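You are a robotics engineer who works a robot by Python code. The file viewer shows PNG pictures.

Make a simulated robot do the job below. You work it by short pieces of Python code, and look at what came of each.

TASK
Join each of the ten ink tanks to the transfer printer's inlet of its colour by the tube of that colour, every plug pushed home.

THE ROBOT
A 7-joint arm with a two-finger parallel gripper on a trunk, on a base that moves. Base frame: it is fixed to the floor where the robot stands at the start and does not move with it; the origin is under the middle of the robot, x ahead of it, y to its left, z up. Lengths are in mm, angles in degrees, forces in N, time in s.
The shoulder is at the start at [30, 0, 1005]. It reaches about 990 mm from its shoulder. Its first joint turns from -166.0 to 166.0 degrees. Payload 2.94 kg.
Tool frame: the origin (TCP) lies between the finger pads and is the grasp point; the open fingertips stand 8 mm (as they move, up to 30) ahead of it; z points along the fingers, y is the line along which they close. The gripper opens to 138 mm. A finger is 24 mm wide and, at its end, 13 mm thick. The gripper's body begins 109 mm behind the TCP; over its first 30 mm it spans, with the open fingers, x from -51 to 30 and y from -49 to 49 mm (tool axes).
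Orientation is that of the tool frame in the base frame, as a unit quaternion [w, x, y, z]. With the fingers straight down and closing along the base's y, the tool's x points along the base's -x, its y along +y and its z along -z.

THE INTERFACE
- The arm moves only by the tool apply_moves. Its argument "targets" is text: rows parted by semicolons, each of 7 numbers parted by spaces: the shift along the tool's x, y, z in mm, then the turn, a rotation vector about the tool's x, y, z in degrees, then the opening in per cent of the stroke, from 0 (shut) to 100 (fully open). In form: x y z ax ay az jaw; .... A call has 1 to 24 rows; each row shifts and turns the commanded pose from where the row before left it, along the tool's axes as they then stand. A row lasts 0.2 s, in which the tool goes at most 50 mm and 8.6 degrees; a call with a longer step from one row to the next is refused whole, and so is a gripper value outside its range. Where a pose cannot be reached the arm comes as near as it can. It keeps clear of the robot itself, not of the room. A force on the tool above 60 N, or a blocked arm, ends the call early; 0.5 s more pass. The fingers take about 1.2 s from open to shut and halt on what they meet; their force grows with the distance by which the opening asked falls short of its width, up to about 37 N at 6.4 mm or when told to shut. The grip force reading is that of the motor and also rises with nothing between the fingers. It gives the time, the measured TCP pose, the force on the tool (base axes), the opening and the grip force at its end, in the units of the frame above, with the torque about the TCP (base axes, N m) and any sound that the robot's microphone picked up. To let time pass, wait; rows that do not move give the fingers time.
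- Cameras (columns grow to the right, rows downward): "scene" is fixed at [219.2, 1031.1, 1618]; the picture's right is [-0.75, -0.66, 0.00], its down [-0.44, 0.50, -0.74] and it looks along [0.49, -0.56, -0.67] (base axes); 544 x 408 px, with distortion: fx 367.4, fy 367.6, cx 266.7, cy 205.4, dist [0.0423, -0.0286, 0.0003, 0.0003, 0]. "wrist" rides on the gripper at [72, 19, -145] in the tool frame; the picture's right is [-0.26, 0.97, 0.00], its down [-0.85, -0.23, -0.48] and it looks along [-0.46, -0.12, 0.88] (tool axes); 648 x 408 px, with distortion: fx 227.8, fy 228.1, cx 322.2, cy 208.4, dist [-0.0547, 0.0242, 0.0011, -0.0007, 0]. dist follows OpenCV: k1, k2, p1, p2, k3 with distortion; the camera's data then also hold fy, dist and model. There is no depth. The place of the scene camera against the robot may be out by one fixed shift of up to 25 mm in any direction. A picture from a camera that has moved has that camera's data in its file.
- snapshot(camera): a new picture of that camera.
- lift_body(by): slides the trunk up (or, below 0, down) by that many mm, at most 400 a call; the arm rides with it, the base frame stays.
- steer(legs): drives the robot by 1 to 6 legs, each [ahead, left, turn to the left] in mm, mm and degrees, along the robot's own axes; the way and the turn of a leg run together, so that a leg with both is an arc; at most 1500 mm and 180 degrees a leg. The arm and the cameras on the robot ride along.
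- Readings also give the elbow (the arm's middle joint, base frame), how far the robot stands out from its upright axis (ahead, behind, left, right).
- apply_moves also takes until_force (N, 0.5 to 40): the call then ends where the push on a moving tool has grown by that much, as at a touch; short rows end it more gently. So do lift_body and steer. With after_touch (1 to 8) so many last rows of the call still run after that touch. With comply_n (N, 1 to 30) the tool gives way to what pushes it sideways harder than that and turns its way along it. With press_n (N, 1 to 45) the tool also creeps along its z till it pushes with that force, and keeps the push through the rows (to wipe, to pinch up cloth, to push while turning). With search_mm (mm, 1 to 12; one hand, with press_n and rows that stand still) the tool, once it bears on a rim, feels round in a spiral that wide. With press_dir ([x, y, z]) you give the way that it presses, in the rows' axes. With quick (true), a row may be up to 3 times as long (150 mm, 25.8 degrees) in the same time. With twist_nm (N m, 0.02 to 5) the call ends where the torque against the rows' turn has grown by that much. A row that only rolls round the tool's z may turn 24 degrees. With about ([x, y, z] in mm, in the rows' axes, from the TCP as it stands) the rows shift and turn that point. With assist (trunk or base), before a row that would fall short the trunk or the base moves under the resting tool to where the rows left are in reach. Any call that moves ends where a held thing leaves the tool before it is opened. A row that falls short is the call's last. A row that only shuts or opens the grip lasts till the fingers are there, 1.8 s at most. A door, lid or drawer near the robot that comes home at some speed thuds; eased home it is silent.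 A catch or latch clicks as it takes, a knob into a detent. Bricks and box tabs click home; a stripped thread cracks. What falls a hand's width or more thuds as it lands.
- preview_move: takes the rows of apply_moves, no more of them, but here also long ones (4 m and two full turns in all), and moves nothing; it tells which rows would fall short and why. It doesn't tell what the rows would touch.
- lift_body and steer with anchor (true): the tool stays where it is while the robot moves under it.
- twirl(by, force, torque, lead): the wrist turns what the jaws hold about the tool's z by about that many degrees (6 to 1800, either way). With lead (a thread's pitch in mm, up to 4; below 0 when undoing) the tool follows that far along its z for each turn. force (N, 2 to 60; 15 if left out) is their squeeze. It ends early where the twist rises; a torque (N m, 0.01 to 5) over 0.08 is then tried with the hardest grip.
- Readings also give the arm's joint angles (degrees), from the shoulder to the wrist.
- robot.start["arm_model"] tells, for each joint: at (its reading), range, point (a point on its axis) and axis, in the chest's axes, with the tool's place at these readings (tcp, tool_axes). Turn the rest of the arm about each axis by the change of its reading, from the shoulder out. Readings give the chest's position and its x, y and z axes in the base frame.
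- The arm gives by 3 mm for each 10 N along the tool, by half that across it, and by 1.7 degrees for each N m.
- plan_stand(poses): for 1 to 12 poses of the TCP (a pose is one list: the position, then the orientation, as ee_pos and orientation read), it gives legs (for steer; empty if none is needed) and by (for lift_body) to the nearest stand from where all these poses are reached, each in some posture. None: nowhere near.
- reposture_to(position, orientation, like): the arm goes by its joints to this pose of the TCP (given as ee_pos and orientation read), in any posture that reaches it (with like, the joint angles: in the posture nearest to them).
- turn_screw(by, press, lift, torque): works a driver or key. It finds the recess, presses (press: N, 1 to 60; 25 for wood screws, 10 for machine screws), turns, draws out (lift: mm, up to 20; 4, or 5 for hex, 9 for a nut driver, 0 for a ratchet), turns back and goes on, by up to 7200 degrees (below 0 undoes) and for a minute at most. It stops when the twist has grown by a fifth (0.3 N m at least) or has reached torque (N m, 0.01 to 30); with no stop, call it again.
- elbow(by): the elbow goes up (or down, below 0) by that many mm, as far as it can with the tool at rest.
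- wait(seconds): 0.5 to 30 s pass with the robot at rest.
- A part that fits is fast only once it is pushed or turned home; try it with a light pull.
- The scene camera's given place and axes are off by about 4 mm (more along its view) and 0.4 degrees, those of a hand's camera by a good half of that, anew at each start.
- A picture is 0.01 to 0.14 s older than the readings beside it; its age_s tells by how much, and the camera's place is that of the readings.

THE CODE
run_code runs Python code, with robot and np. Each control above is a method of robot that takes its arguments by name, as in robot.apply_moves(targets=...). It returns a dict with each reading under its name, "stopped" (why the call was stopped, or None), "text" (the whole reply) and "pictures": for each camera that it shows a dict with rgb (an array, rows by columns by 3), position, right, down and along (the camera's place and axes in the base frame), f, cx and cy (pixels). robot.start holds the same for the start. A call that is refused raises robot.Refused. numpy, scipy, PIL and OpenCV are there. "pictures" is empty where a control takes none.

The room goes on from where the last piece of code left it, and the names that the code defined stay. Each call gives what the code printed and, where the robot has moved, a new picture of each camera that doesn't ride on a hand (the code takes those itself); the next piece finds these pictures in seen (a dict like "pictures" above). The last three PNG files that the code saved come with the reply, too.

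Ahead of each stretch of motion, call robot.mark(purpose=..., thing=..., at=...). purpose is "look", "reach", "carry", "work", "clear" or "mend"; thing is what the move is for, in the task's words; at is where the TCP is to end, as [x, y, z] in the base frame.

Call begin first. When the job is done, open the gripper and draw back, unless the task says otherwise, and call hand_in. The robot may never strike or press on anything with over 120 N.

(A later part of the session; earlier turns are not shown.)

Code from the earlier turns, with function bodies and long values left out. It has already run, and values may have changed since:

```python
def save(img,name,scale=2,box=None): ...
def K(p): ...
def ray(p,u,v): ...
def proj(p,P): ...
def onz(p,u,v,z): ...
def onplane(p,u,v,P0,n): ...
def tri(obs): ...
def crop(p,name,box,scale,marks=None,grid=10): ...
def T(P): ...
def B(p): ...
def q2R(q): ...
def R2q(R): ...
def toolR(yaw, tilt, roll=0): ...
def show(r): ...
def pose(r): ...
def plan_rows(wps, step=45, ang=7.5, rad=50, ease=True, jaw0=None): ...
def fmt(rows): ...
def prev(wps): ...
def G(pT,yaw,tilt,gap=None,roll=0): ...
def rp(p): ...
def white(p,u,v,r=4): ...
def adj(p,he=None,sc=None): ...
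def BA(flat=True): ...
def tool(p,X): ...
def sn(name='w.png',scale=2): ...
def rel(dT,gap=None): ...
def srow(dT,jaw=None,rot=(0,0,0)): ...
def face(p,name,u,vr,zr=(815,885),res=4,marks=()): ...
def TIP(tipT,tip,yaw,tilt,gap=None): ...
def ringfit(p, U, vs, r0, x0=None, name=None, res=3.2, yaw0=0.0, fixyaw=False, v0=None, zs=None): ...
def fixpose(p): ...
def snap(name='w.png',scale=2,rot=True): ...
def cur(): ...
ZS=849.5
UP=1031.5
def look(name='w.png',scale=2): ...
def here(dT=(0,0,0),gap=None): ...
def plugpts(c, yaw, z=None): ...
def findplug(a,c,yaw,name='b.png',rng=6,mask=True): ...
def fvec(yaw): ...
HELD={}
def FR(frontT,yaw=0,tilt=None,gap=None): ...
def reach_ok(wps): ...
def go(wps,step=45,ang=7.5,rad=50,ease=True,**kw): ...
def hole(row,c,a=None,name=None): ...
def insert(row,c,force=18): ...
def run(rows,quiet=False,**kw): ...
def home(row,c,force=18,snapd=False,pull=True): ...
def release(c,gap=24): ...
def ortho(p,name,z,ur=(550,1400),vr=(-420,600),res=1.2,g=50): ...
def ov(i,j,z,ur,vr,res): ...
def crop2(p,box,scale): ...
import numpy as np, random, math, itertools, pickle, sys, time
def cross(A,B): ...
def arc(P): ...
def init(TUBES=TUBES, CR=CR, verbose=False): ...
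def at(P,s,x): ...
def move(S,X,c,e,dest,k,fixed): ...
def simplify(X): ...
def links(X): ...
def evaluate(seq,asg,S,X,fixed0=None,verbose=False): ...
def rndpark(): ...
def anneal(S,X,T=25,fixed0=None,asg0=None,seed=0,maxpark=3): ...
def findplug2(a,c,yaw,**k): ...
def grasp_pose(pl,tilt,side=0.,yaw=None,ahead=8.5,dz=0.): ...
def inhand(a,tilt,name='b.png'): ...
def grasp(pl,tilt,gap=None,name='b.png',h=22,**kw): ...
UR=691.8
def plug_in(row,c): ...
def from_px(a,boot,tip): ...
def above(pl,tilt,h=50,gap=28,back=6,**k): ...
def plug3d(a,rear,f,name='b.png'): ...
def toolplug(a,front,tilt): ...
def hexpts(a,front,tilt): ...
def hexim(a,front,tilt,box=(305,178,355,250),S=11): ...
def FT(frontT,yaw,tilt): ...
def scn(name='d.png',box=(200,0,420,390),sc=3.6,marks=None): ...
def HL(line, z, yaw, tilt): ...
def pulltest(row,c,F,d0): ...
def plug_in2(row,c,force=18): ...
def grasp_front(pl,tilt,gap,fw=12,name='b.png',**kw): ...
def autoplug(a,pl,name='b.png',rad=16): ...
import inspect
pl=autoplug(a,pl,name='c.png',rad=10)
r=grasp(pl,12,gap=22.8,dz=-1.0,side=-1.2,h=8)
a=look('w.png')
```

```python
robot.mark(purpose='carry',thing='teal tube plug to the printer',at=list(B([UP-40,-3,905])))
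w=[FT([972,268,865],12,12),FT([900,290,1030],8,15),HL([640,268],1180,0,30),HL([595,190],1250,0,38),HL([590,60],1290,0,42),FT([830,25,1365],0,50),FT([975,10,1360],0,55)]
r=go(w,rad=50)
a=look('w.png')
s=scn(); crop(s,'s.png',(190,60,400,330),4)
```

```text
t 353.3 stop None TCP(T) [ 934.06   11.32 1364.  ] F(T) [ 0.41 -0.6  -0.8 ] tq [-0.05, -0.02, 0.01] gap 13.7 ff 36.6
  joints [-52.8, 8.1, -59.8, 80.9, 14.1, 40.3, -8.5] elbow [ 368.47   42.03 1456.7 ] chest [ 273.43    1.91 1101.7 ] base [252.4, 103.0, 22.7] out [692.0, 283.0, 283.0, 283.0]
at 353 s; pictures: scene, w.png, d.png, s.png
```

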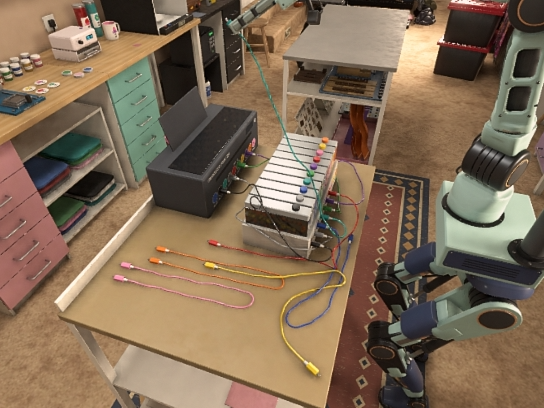

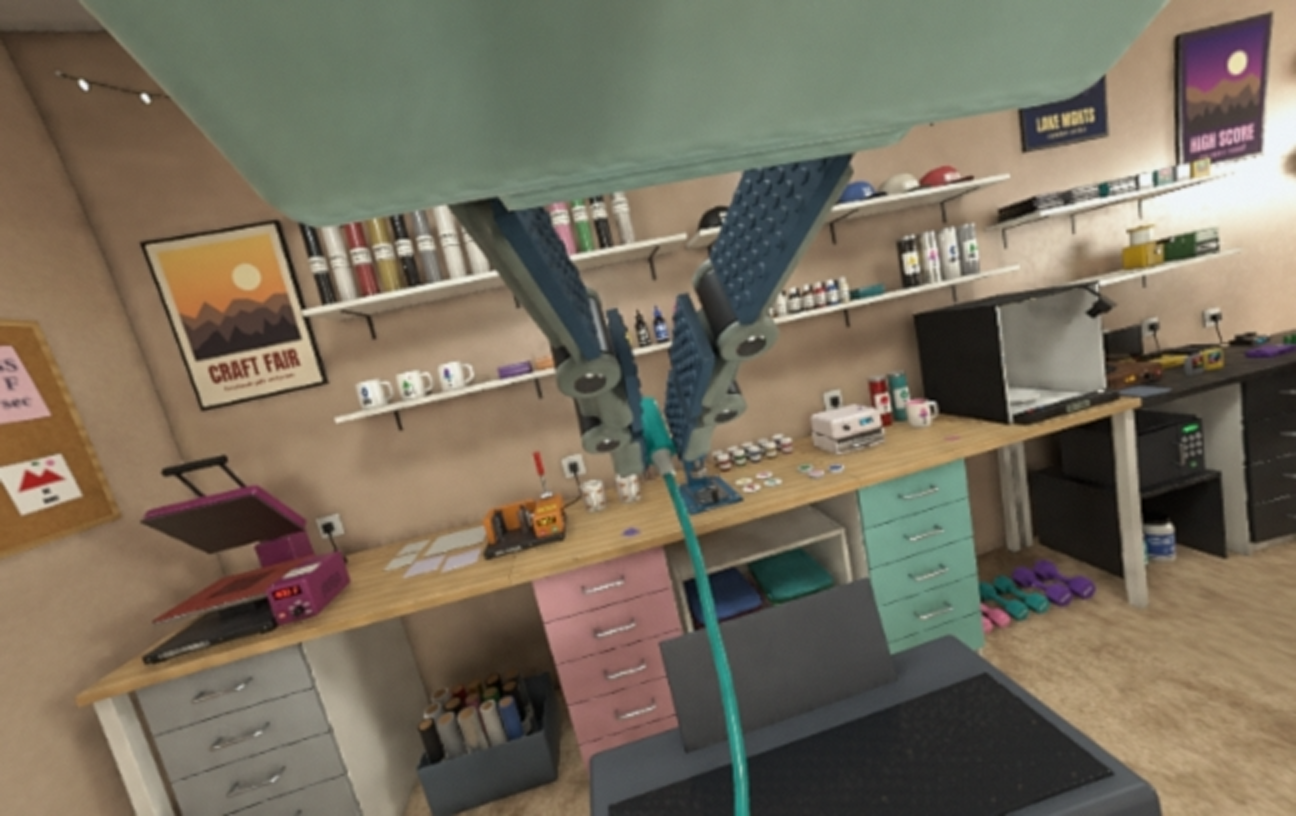

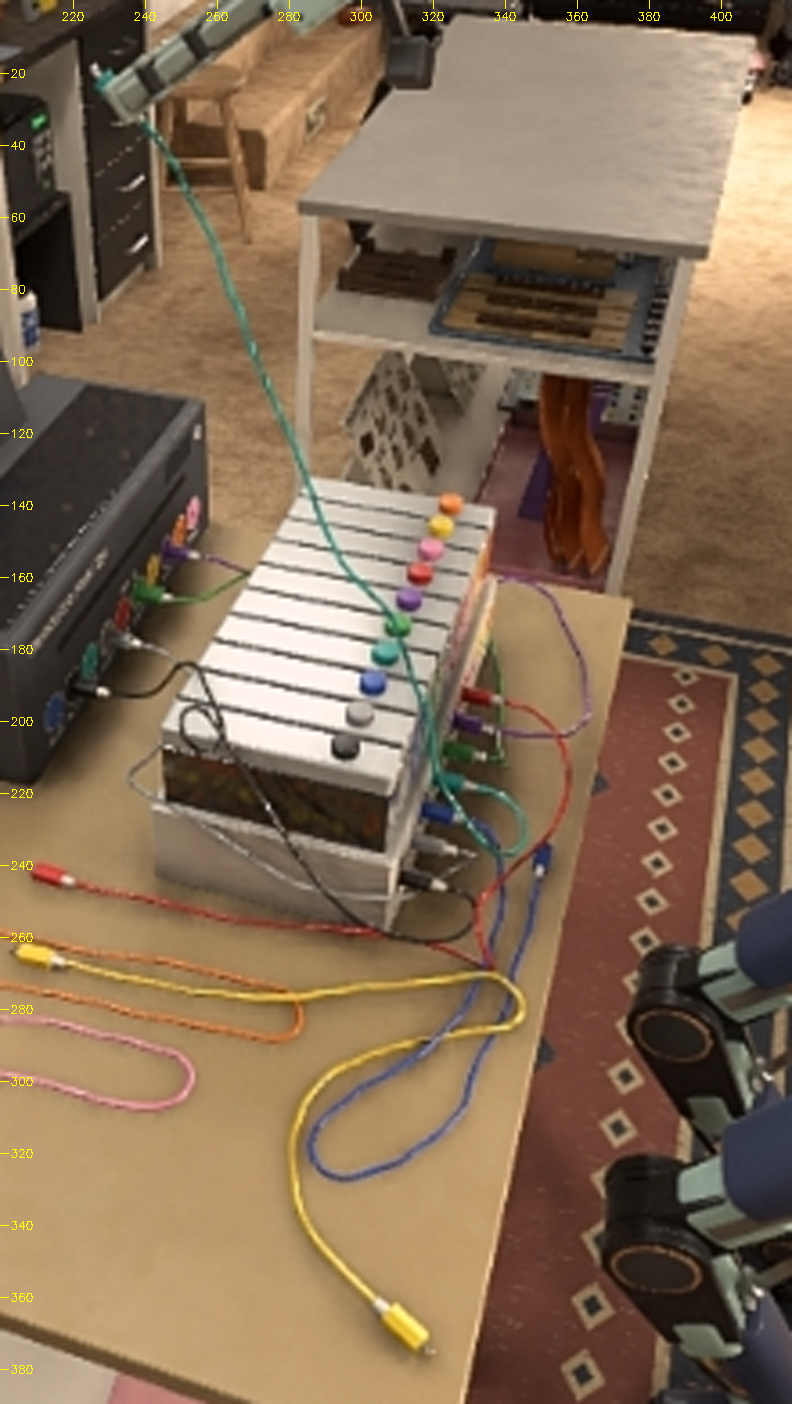

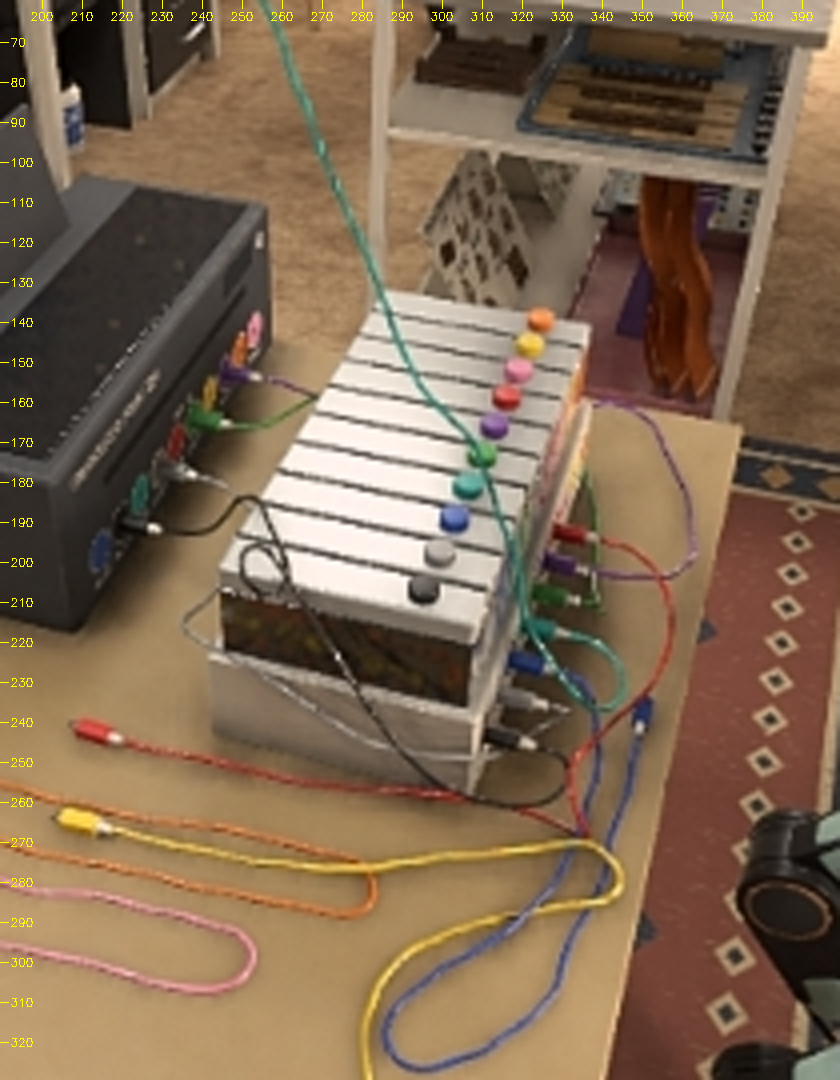

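```python
w=[FT([1000,-12,1220],0,38),FT([1000,-8,1020],0,18),FR([UP-26,-3,900]),FR([UP-23,-3,876])]
r=go(w,rad=50)
a=look('w.png')
_=hole('P','teal',a)
s=scn(); crop(s,'s.png',(190,120,380,300),5)
```

```text
t 356.2 stop None TCP(T) [986.21  -1.34 901.6 ] F(T) [-0.24  0.74  0.2 ] tq [0.03, 0.03, -0.01] gap 13.7 ff 36.8
  joints [-19.7, 56.8, -39.7, 67.4, 40.1, 55.9, -21.4] elbow [ 607.76   94.51 1275.4 ] chest [ 273.37    2.04 1101.4 ] base [252.4, 103.0, 22.7] out [737.0, 283.0, 283.0, 283.0]
ringfit [-0.72  0.11 -0.12  0.09 15.54  0.07] sd [0.11 0.06 0.14 0.04 0.04 0.05] n 252 mad 0.27488394600200383
hole T [1030.78   -2.59  849.38] in tool [-32.34  -2.49  60.73] to go [ 20.19  -0.63 -24.97]
at 356 s; pictures: scene, w.png, d.png, s.png
```

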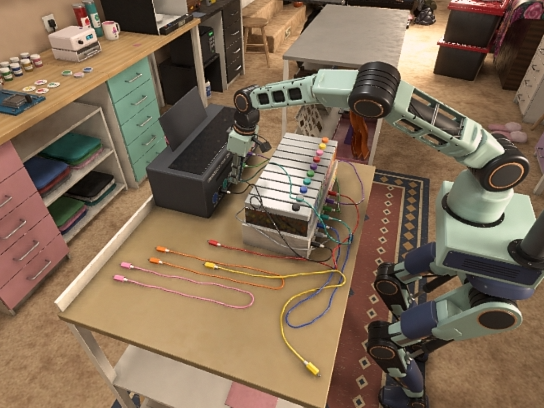

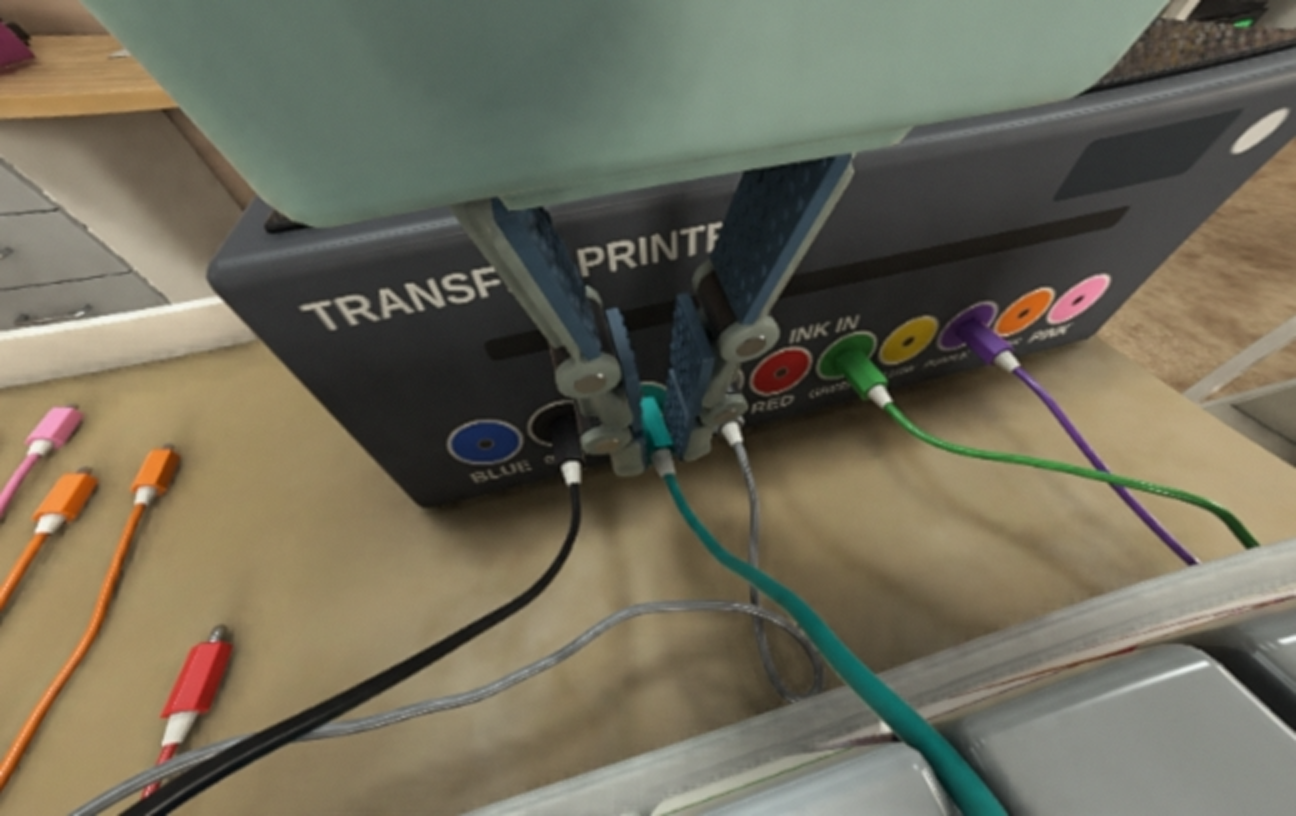

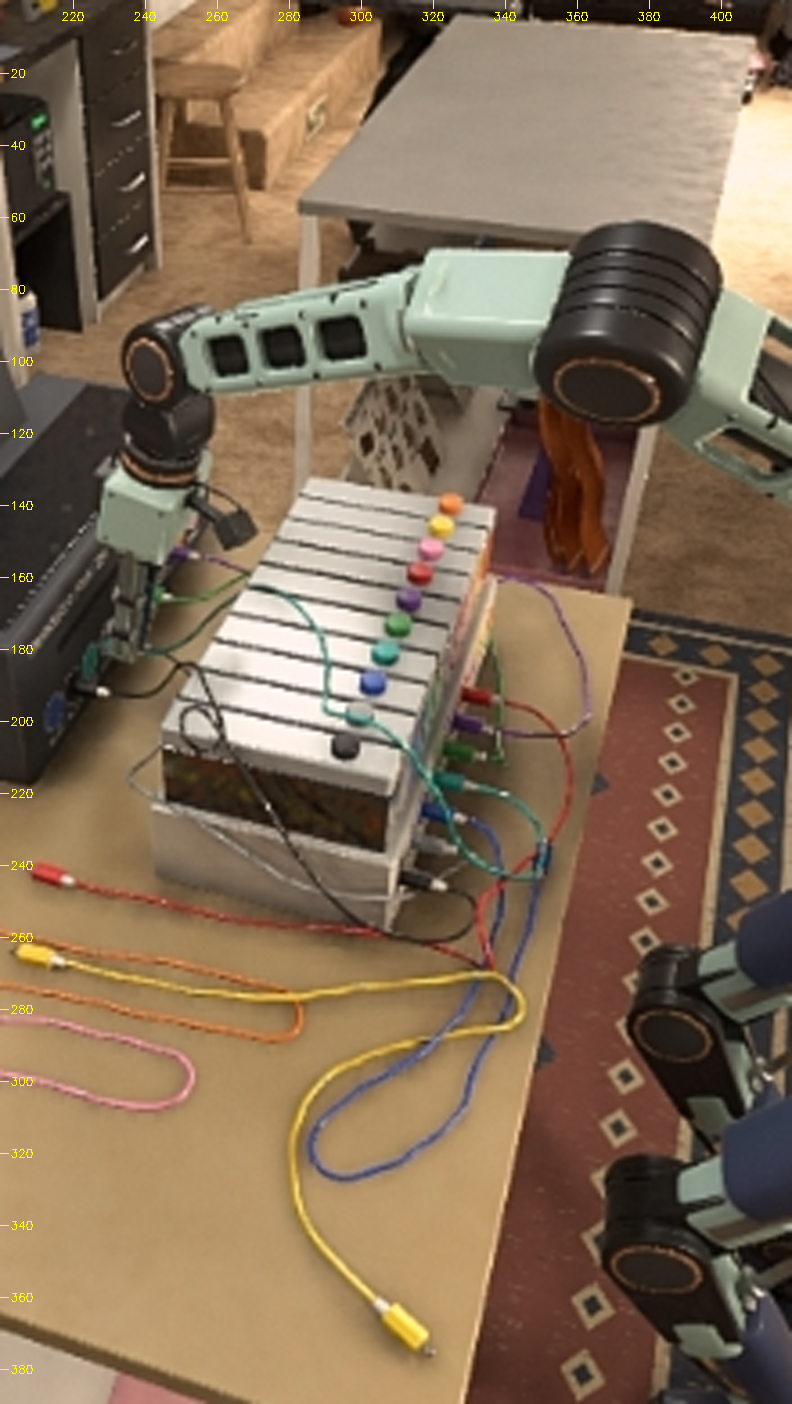

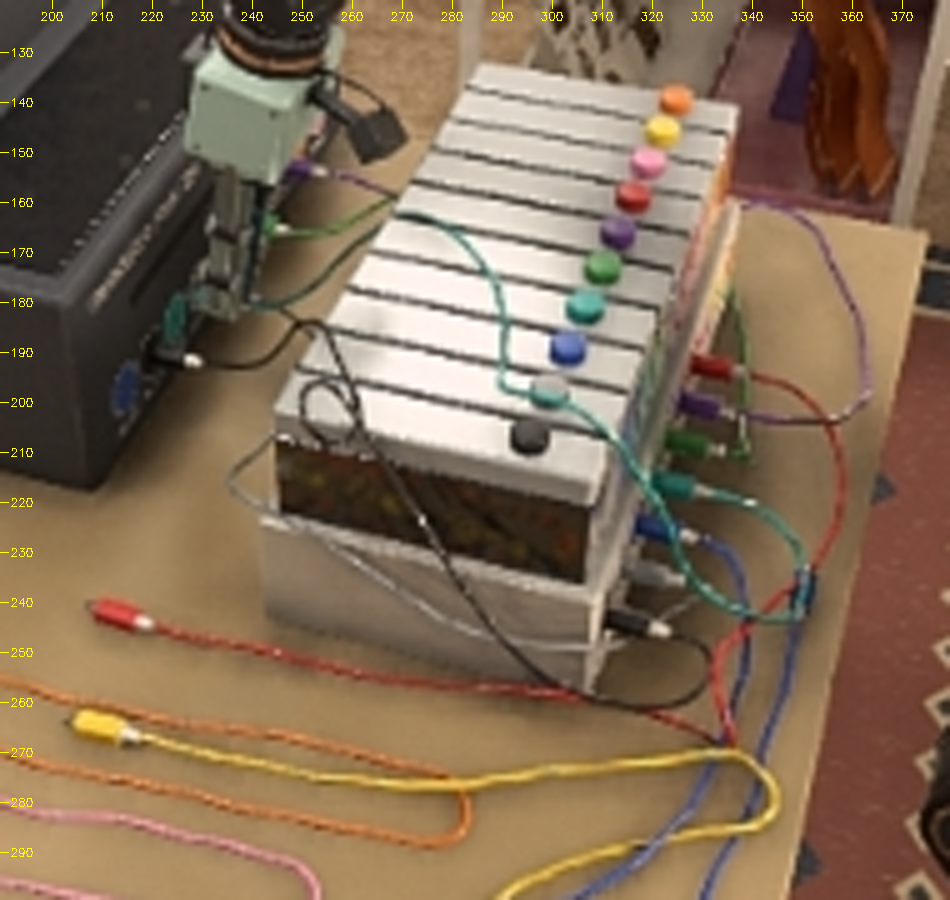

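```python
r=go([FR([UP-16,-3.2,ZS+1.0],0)])
robot.mark(purpose='work',thing='teal tube plug into the printer',at=list(B([UP-24,-3,878])))
r=plug_in2('P','teal')
a=look('w.png')
```

```text
t 356.9 stop None TCP(T) [991.29  -3.18 878.1 ] F(T) [-1.1  -0.85  0.4 ] tq [-0.03, 0.03, -0.01] gap 13.7 ff 36.9
  joints [-18.1, 59.4, -38.2, 65.8, 40.8, 55.0, -21.9] elbow [ 614.49   87.69 1260.  ] chest [ 273.24    1.99 1101.4 ] base [252.4, 103.0, 22.7] out [743.0, 283.0, 283.0, 283.0]
ringfit [-0.16 -0.14  0.87  0.02 15.58  0.27] sd [0.11 0.07 0.13 0.04 0.04 0.05] n 248 mad 0.22599885226222138
hole T [1031.34   -2.84  850.37] in tool [-33.53  -0.11  35.61] to go [16.05  1.84 -0.24]
F [-5.2  -0.59  0.  ] None
ringfit [-0.49 -1.3  -0.41  0.06 15.62  0.13] sd [0.1  0.06 0.12 0.03 0.03 0.05] n 256 mad 0.23360024622348252
hole T [1031.01   -4.    849.09] in tool [-23.67  -0.79  34.2 ] to go [ 6.1   1.21 -0.94]
  >> ['the tool went since the first touch: [7.8, 2.8, 1.5]', 'heard: snap', 'stopped in row 6: it sank and bears again, or is held from two sides; the commanded pose is now the measured o']
search: F [-4.1  -0.28  1.6 ] snap True
ringfit [ 0.28 -0.75  0.43  0.08 15.61  0.22] sd [0.09 0.07 0.13 0.03 0.04 0.05] n 263 mad 0.26412110705823366
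hole T [1031.78   -3.45  849.93] in tool [-17.26  -0.87  32.92] to go [-0.5   1.13 -0.92]
pull 3.1419488520183023 [ 4.63 -0.25  1.28]
ringfit [-0.42 -0.64  0.74  0.11 15.58  0.21] sd [0.09 0.07 0.13 0.03 0.04 0.05] n 267 mad 0.28299242580853523
hole T [1031.08   -3.34  850.24] in tool [-17.26  -0.87  32.82] to go [-0.5   1.13 -0.83]
HELD
at 363 s; pictures: scene, w.png
```

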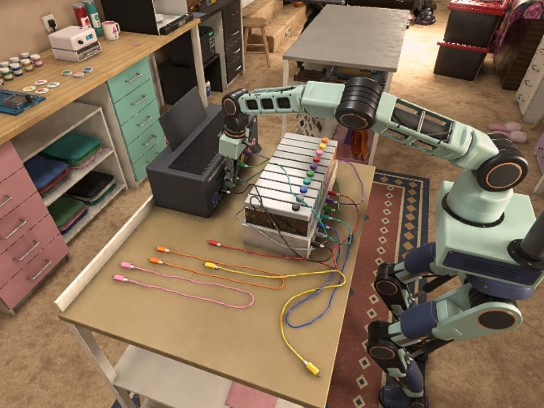

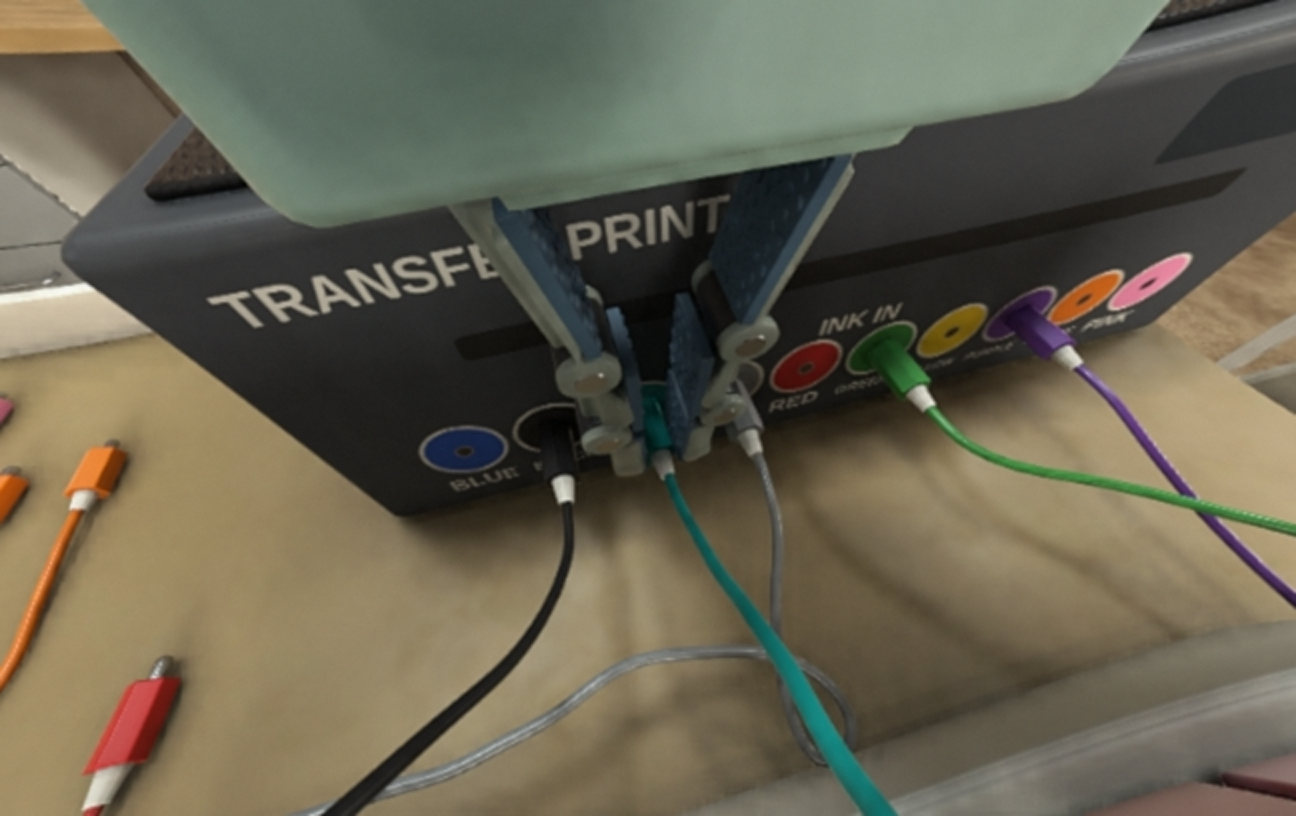

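```python
release('teal')
pl=np.array([932.3,300,3.5])
robot.mark(purpose='reach',thing='yellow tube plug',at=list(B([936,300,832])))
w=[here((-8,0,60),24),G([985,20,1000],0,12,24),G([960,230,985],2,12,23),above(pl,12,h=32,gap=23,back=3)]
r=go(w,rad=50)
a=look('w.png')
pl=autoplug(a,pl,name='c.png',rad=10); print(pl)
s=scn(); crop(s,'s.png',(290,170,380,300),9)
```

```text
t 366.9 stop None TCP(T) [927.54 300.84 862.4 ] F(T) [ 0.31 -1.1  -0.5 ] tq [0.0, 0.01, -0.01] gap 23.3 ff 0.1
  joints [-45.2, 62.4, -38.4, 62.3, 35.5, 54.9, 6.3] elbow [ 549.66  225.94 1244.3 ] chest [ 272.46    1.66 1099.7 ] base [252.4, 103.0, 22.7] out [685.0, 283.0, 339.0, 283.0]
boot [927.76 299.51 807.3 ] yaw 3.5
plug rear [932.25 299.79   3.5 ] score 3.75
[932.25 299.79   3.5 ]
at 367 s; pictures: scene, c.png, d.png, s.png
```

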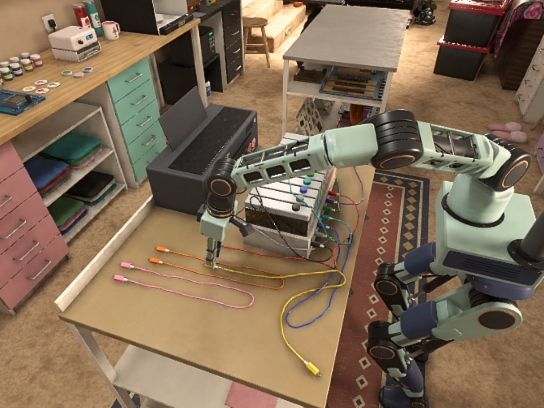

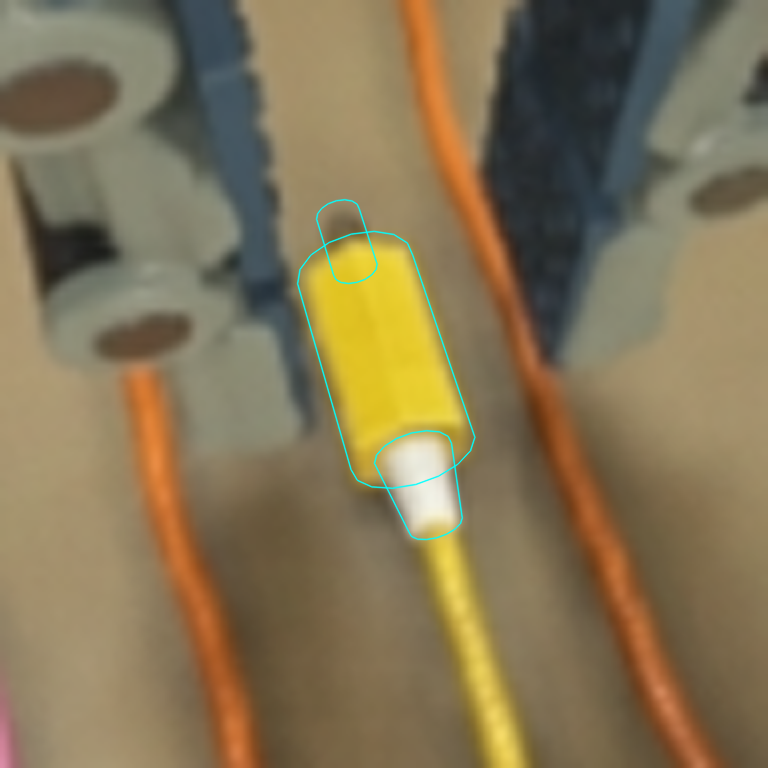

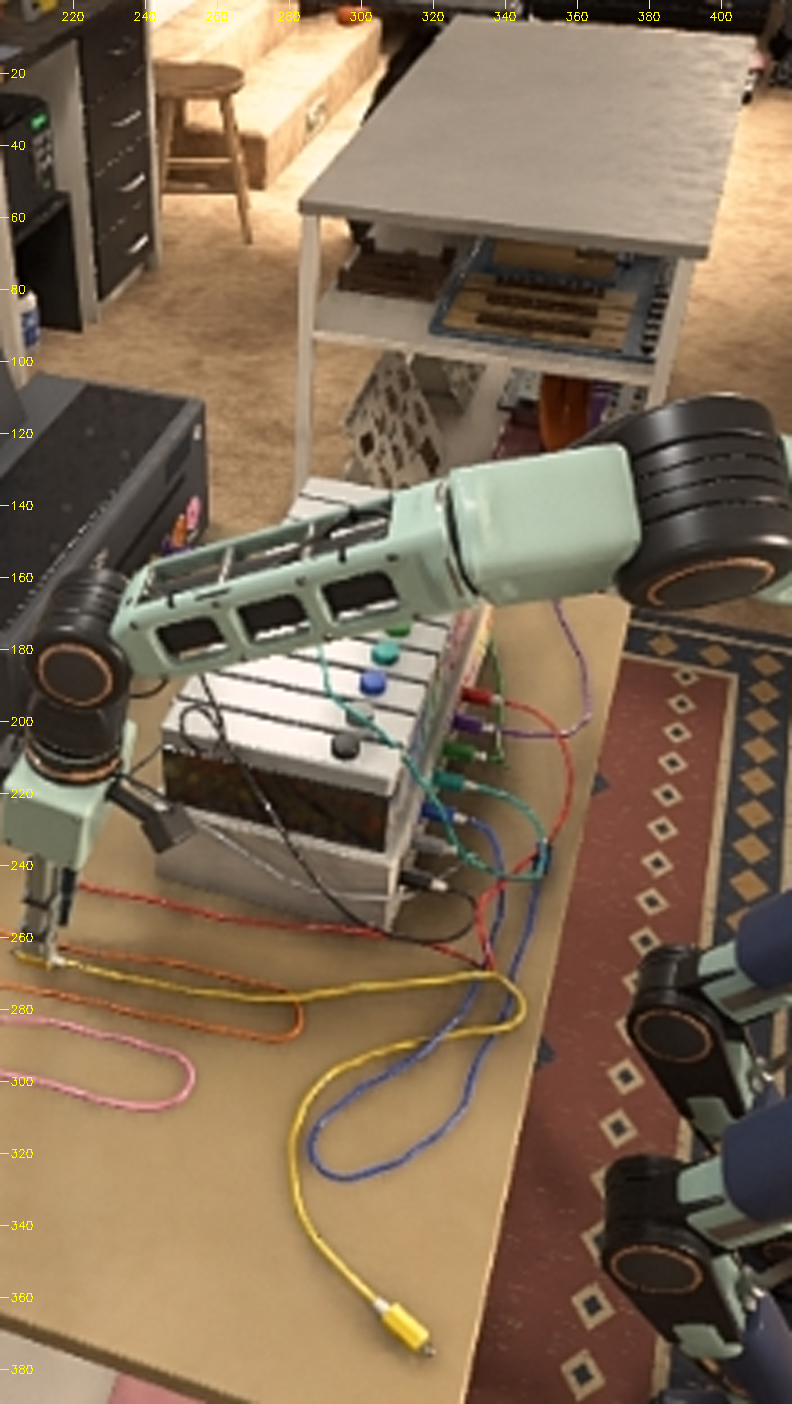

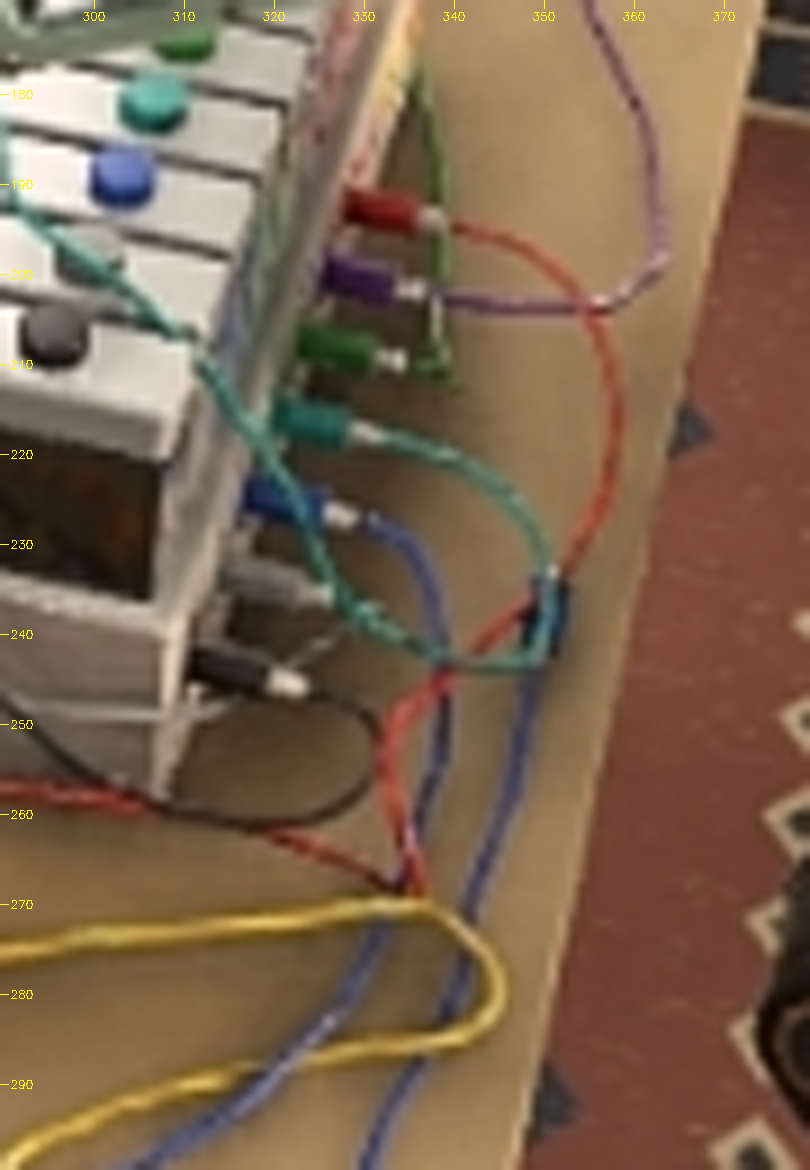

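```python
r=grasp(pl,12,gap=22.5,dz=-1.5)
print(HELD)
a=look('w.png')
```

```text
t 368.5 stop None TCP(T) [936.25 301.85 835.3 ] F(T) [-0.19 -2.62  5.1 ] tq [-0.04, -0.04, 0.01] gap 14.1 ff 36.8
  joints [-44.0, 65.7, -37.3, 60.0, 35.8, 53.4, 6.7] elbow [ 561.28  227.72 1221.5 ] chest [ 272.12    1.36 1099.7 ] base [252.4, 103.0, 22.7] out [692.0, 283.0, 341.0, 283.0]
grasp err [0.2  0.7  3.62]
plug rear [931.84 299.37  -1.76] score 4.05
front in tool [-16.86  -2.72  33.12] yaw diff -5.25
{'tilt': 12, 'front': array([-16.86,  -2.  ,  33.12])}
at 369 s; pictures: scene, b.png, w.png
```

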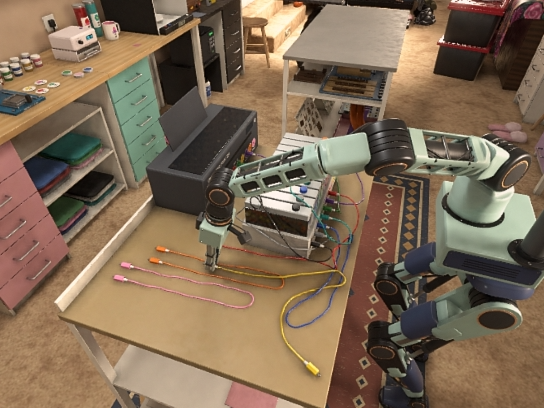

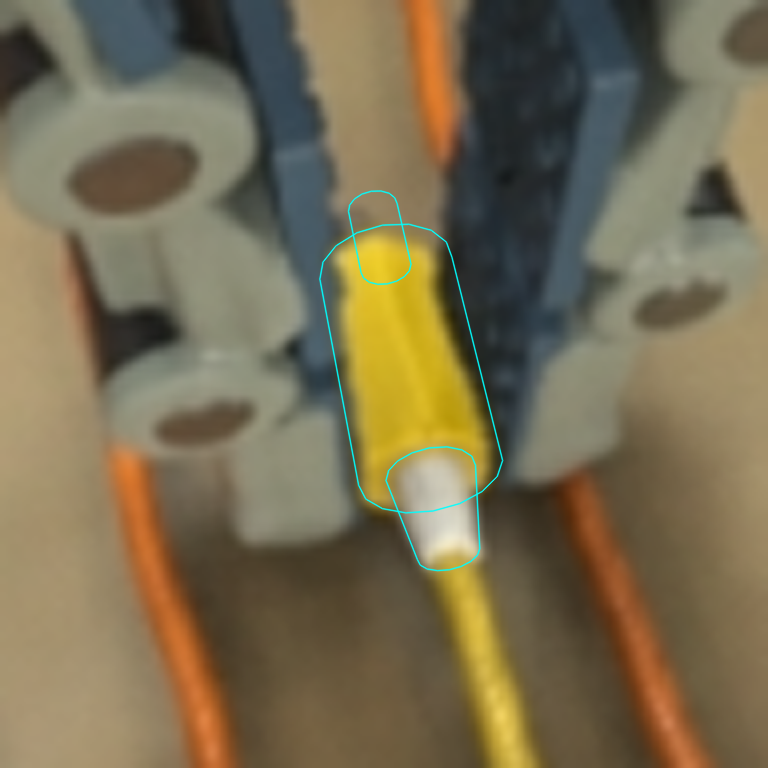

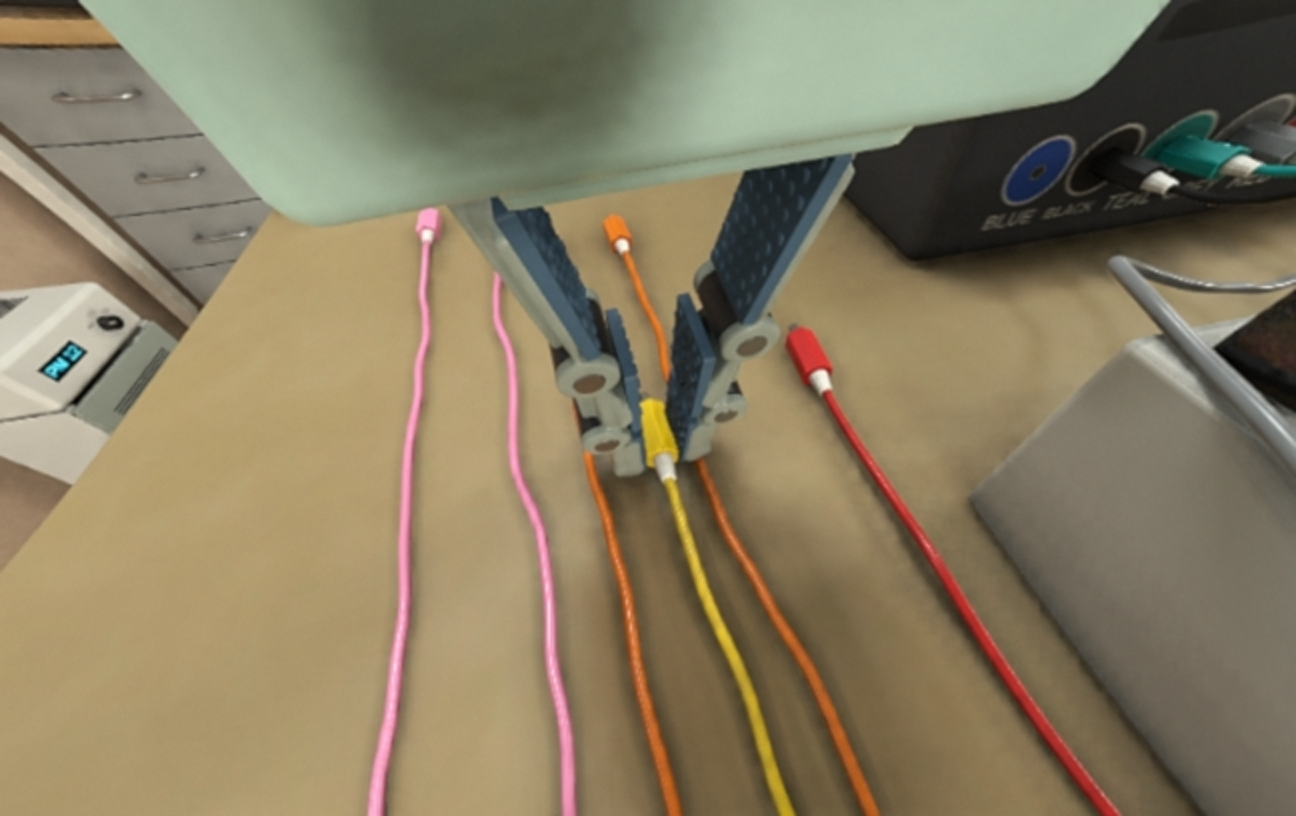

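```python
robot.mark(purpose='carry',thing='yellow tube plug to the yellow tank',at=list(B([UR-35,-146,880])))
w=[FT([955,303,865],3,12),FT([880,295,1020],0,12),FT([725,200,1120],-12,8)]
r=go(w,rad=50)
a=look('w.png')
s=scn(); crop(s,'s.png',(290,170,380,300),9)
crop(a,'c.png',(300,250,500,408),6)
aY=a
```

```text
t 371.2 stop None TCP(T) [ 704.79  203.61 1147.  ] F(T) [-0.11  0.8  -0.6 ] tq [0.0, -0.02, -0.01] gap 13.5 ff 37.0
  joints [-85.2, 11.7, -64.9, 96.2, 6.9, 72.1, 32.4] elbow [ 342.84   88.84 1451.4 ] chest [ 272.63    1.8  1099.7 ] base [252.4, 103.1, 22.7] out [471.0, 283.0, 283.0, 283.0]
at 371 s; pictures: scene, d.png, s.png, c.png
```

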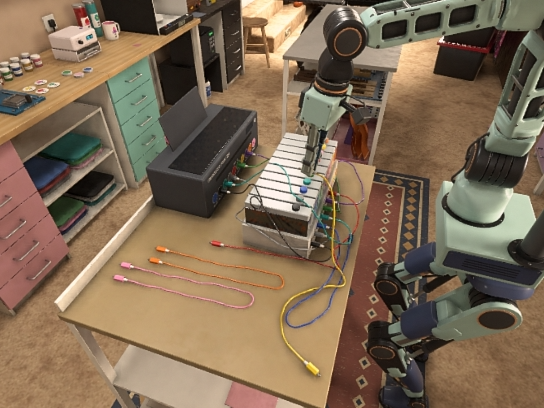

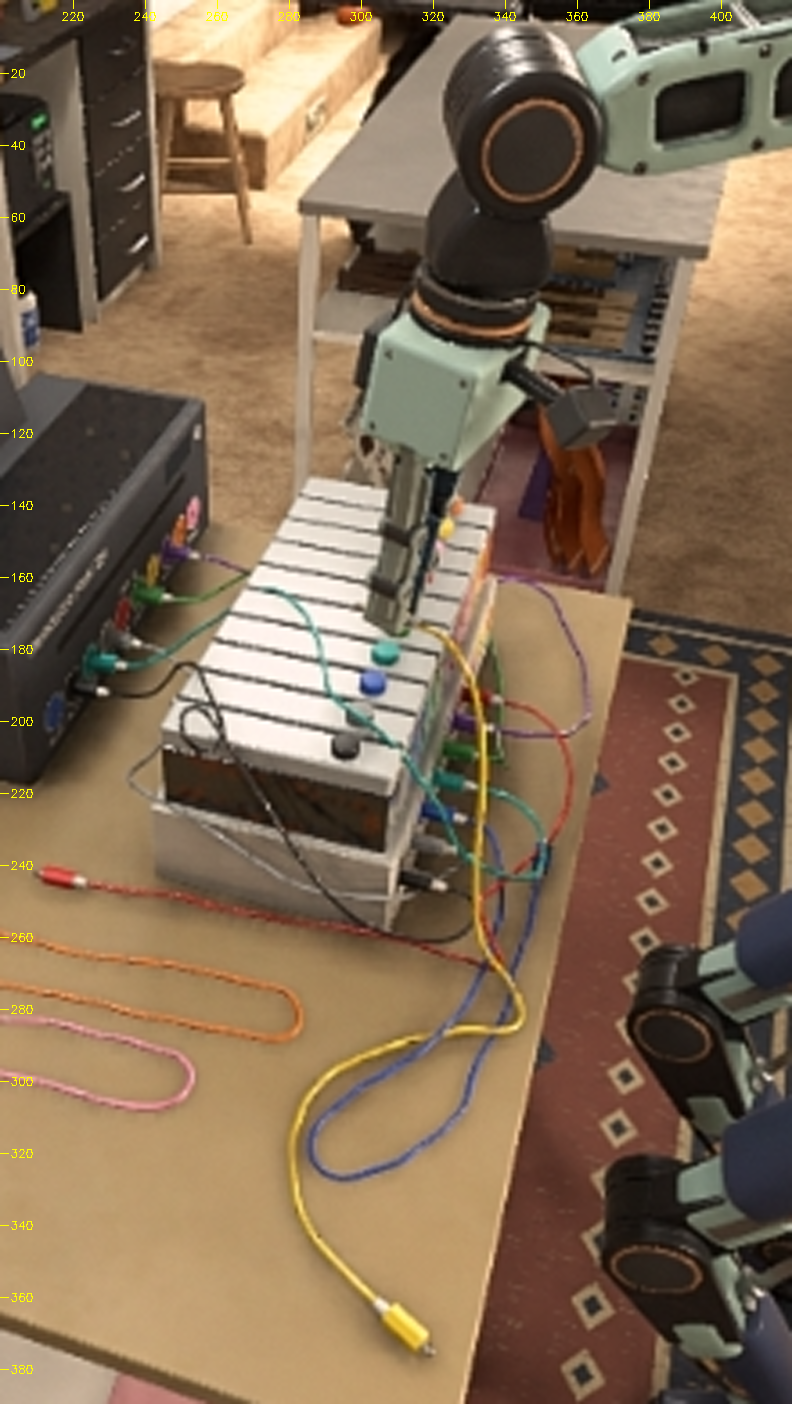

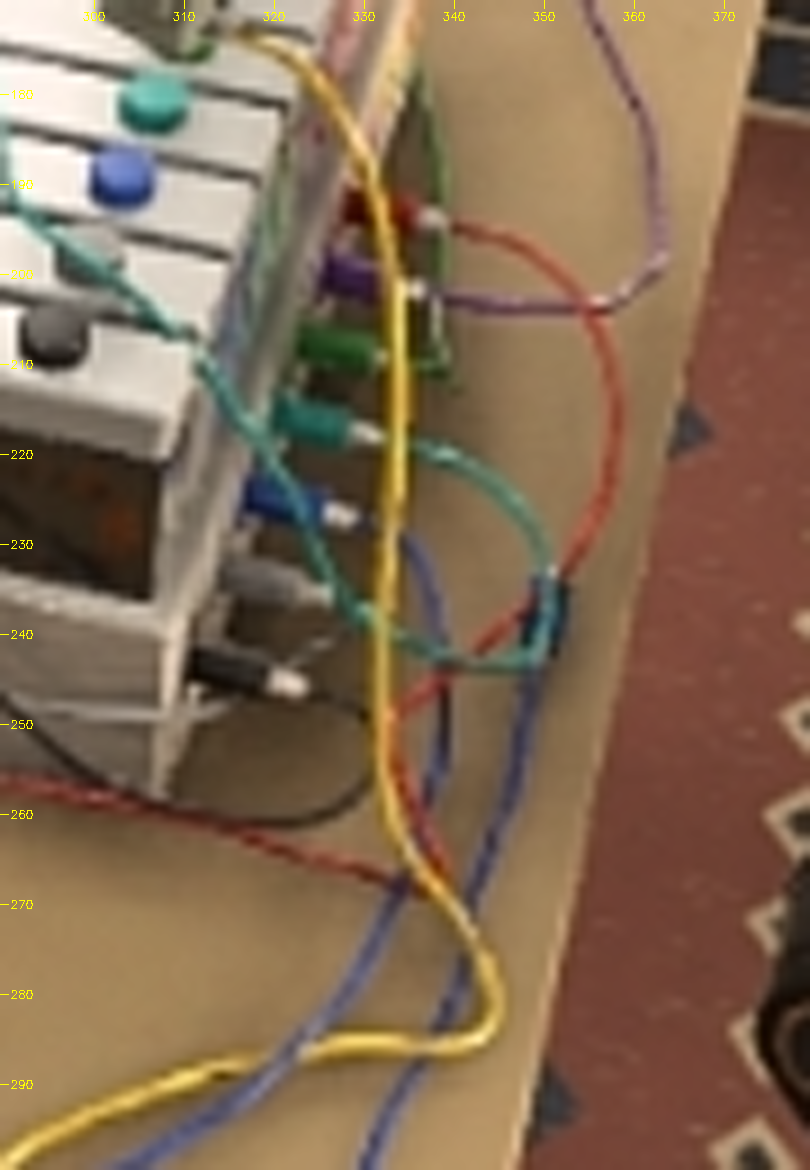

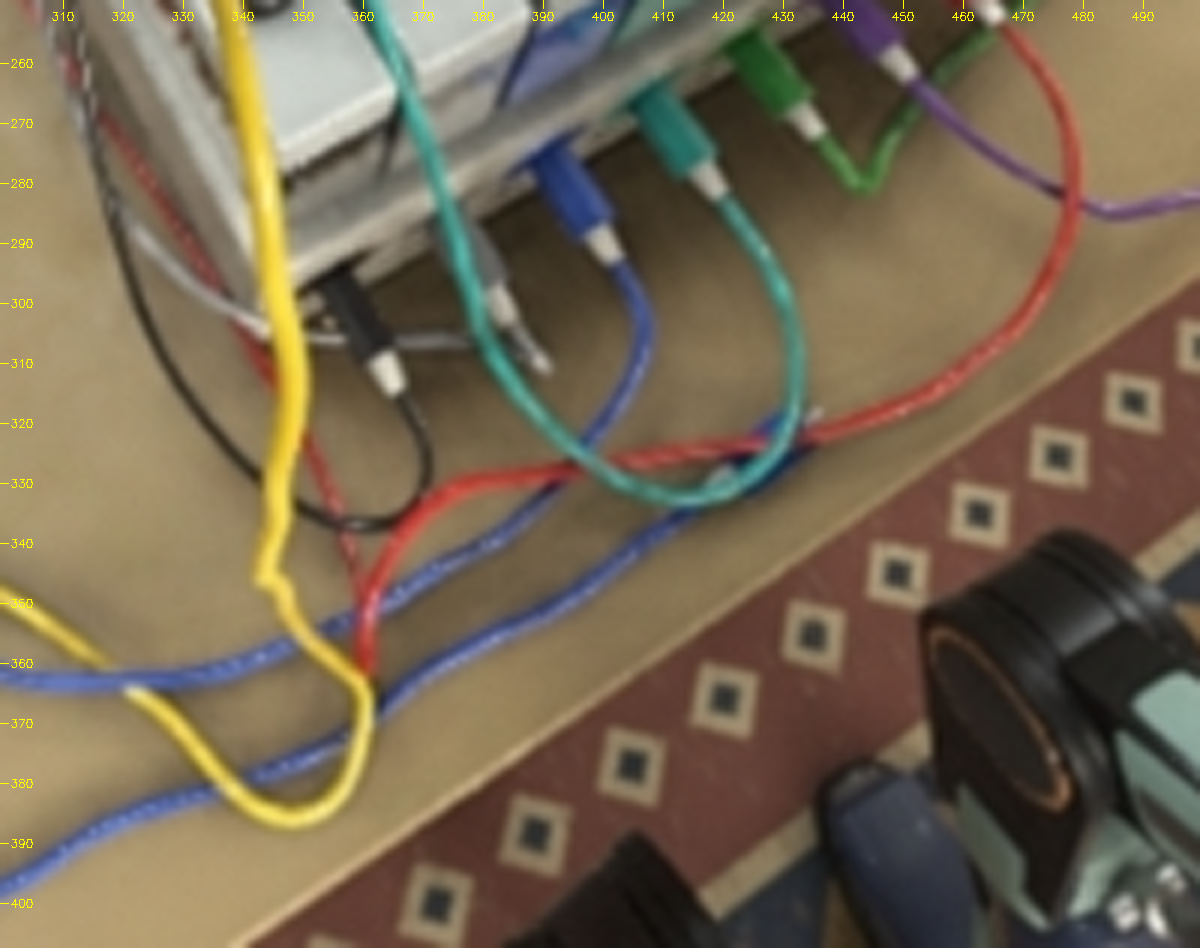

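```python
hexim(a,HELD['front'],12)
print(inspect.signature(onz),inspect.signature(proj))
def ray(p,c,r_):
    p0=np.array(p['position'],float); p1=np.array(onz(p,c,r_,0.0)); d=p1-p0; return p0,d/np.linalg.norm(d)
def curve3(pa,ptsa,pb,ptsb):
    from scipy.interpolate import interp1d
    ptsb=np.array(ptsb,float); t=np.arange(len(ptsb)); f=interp1d(t,ptsb,axis=0); pb_=f(np.linspace(0,t[-1],300))
    out=[]
    for c,r_ in ptsa:
        o,d=ray(pa,c,r_); best=None
        for z in np.arange(799,975,1.0):
            P=o+d*(z-o[2])/d[2]; q=np.array(proj(pb,P)).ravel()[:2]
            e=np.min(np.linalg.norm(pb_-q,axis=1))
            if best is None or e<best[0]: best=(e,T(P))
        out.append(best); print((c,r_),np.round(best[1]),round(best[0],2))
    return out
tealS=[(334,218),(340,220),(346,224),(350,231),(351,238),(349,242.5),(344,243.5),(338,242.5),(332,239.5),(326,234),(322,226),(317,217),(312,210)]
tealW=[(421,285),(429,297),(432,311),(429,324),(421,331),(413,333),(402,329),(391,319),(381,305),(375,285)]
print('teal'); _=curve3(a,tealW,s,tealS)
redS=[(340,194.5),(349,197),(355,203),(358,212),(358,221),(355,229),(349,236),(341,243),(334,249),(333,254),(336,262),(339,267)]
redW=[(475,268),(478,285),(470,302),(455,315),(436,322),(410,326),(385,329),(370,334),(362,348),(360,360)]
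print('red'); _=curve3(a,redW,s,redS)
```

```text
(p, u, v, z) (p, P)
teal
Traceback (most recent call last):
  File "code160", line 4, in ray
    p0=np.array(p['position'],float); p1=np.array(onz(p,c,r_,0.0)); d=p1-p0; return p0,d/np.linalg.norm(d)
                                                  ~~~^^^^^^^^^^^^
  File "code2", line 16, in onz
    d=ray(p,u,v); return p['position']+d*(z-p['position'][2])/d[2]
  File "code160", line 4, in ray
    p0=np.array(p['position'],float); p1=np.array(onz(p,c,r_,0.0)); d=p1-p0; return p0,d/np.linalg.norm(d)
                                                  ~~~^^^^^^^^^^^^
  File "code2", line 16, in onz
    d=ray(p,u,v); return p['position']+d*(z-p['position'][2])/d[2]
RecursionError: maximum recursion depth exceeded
at 371 s; pictures: none, as the robot has not moved
```

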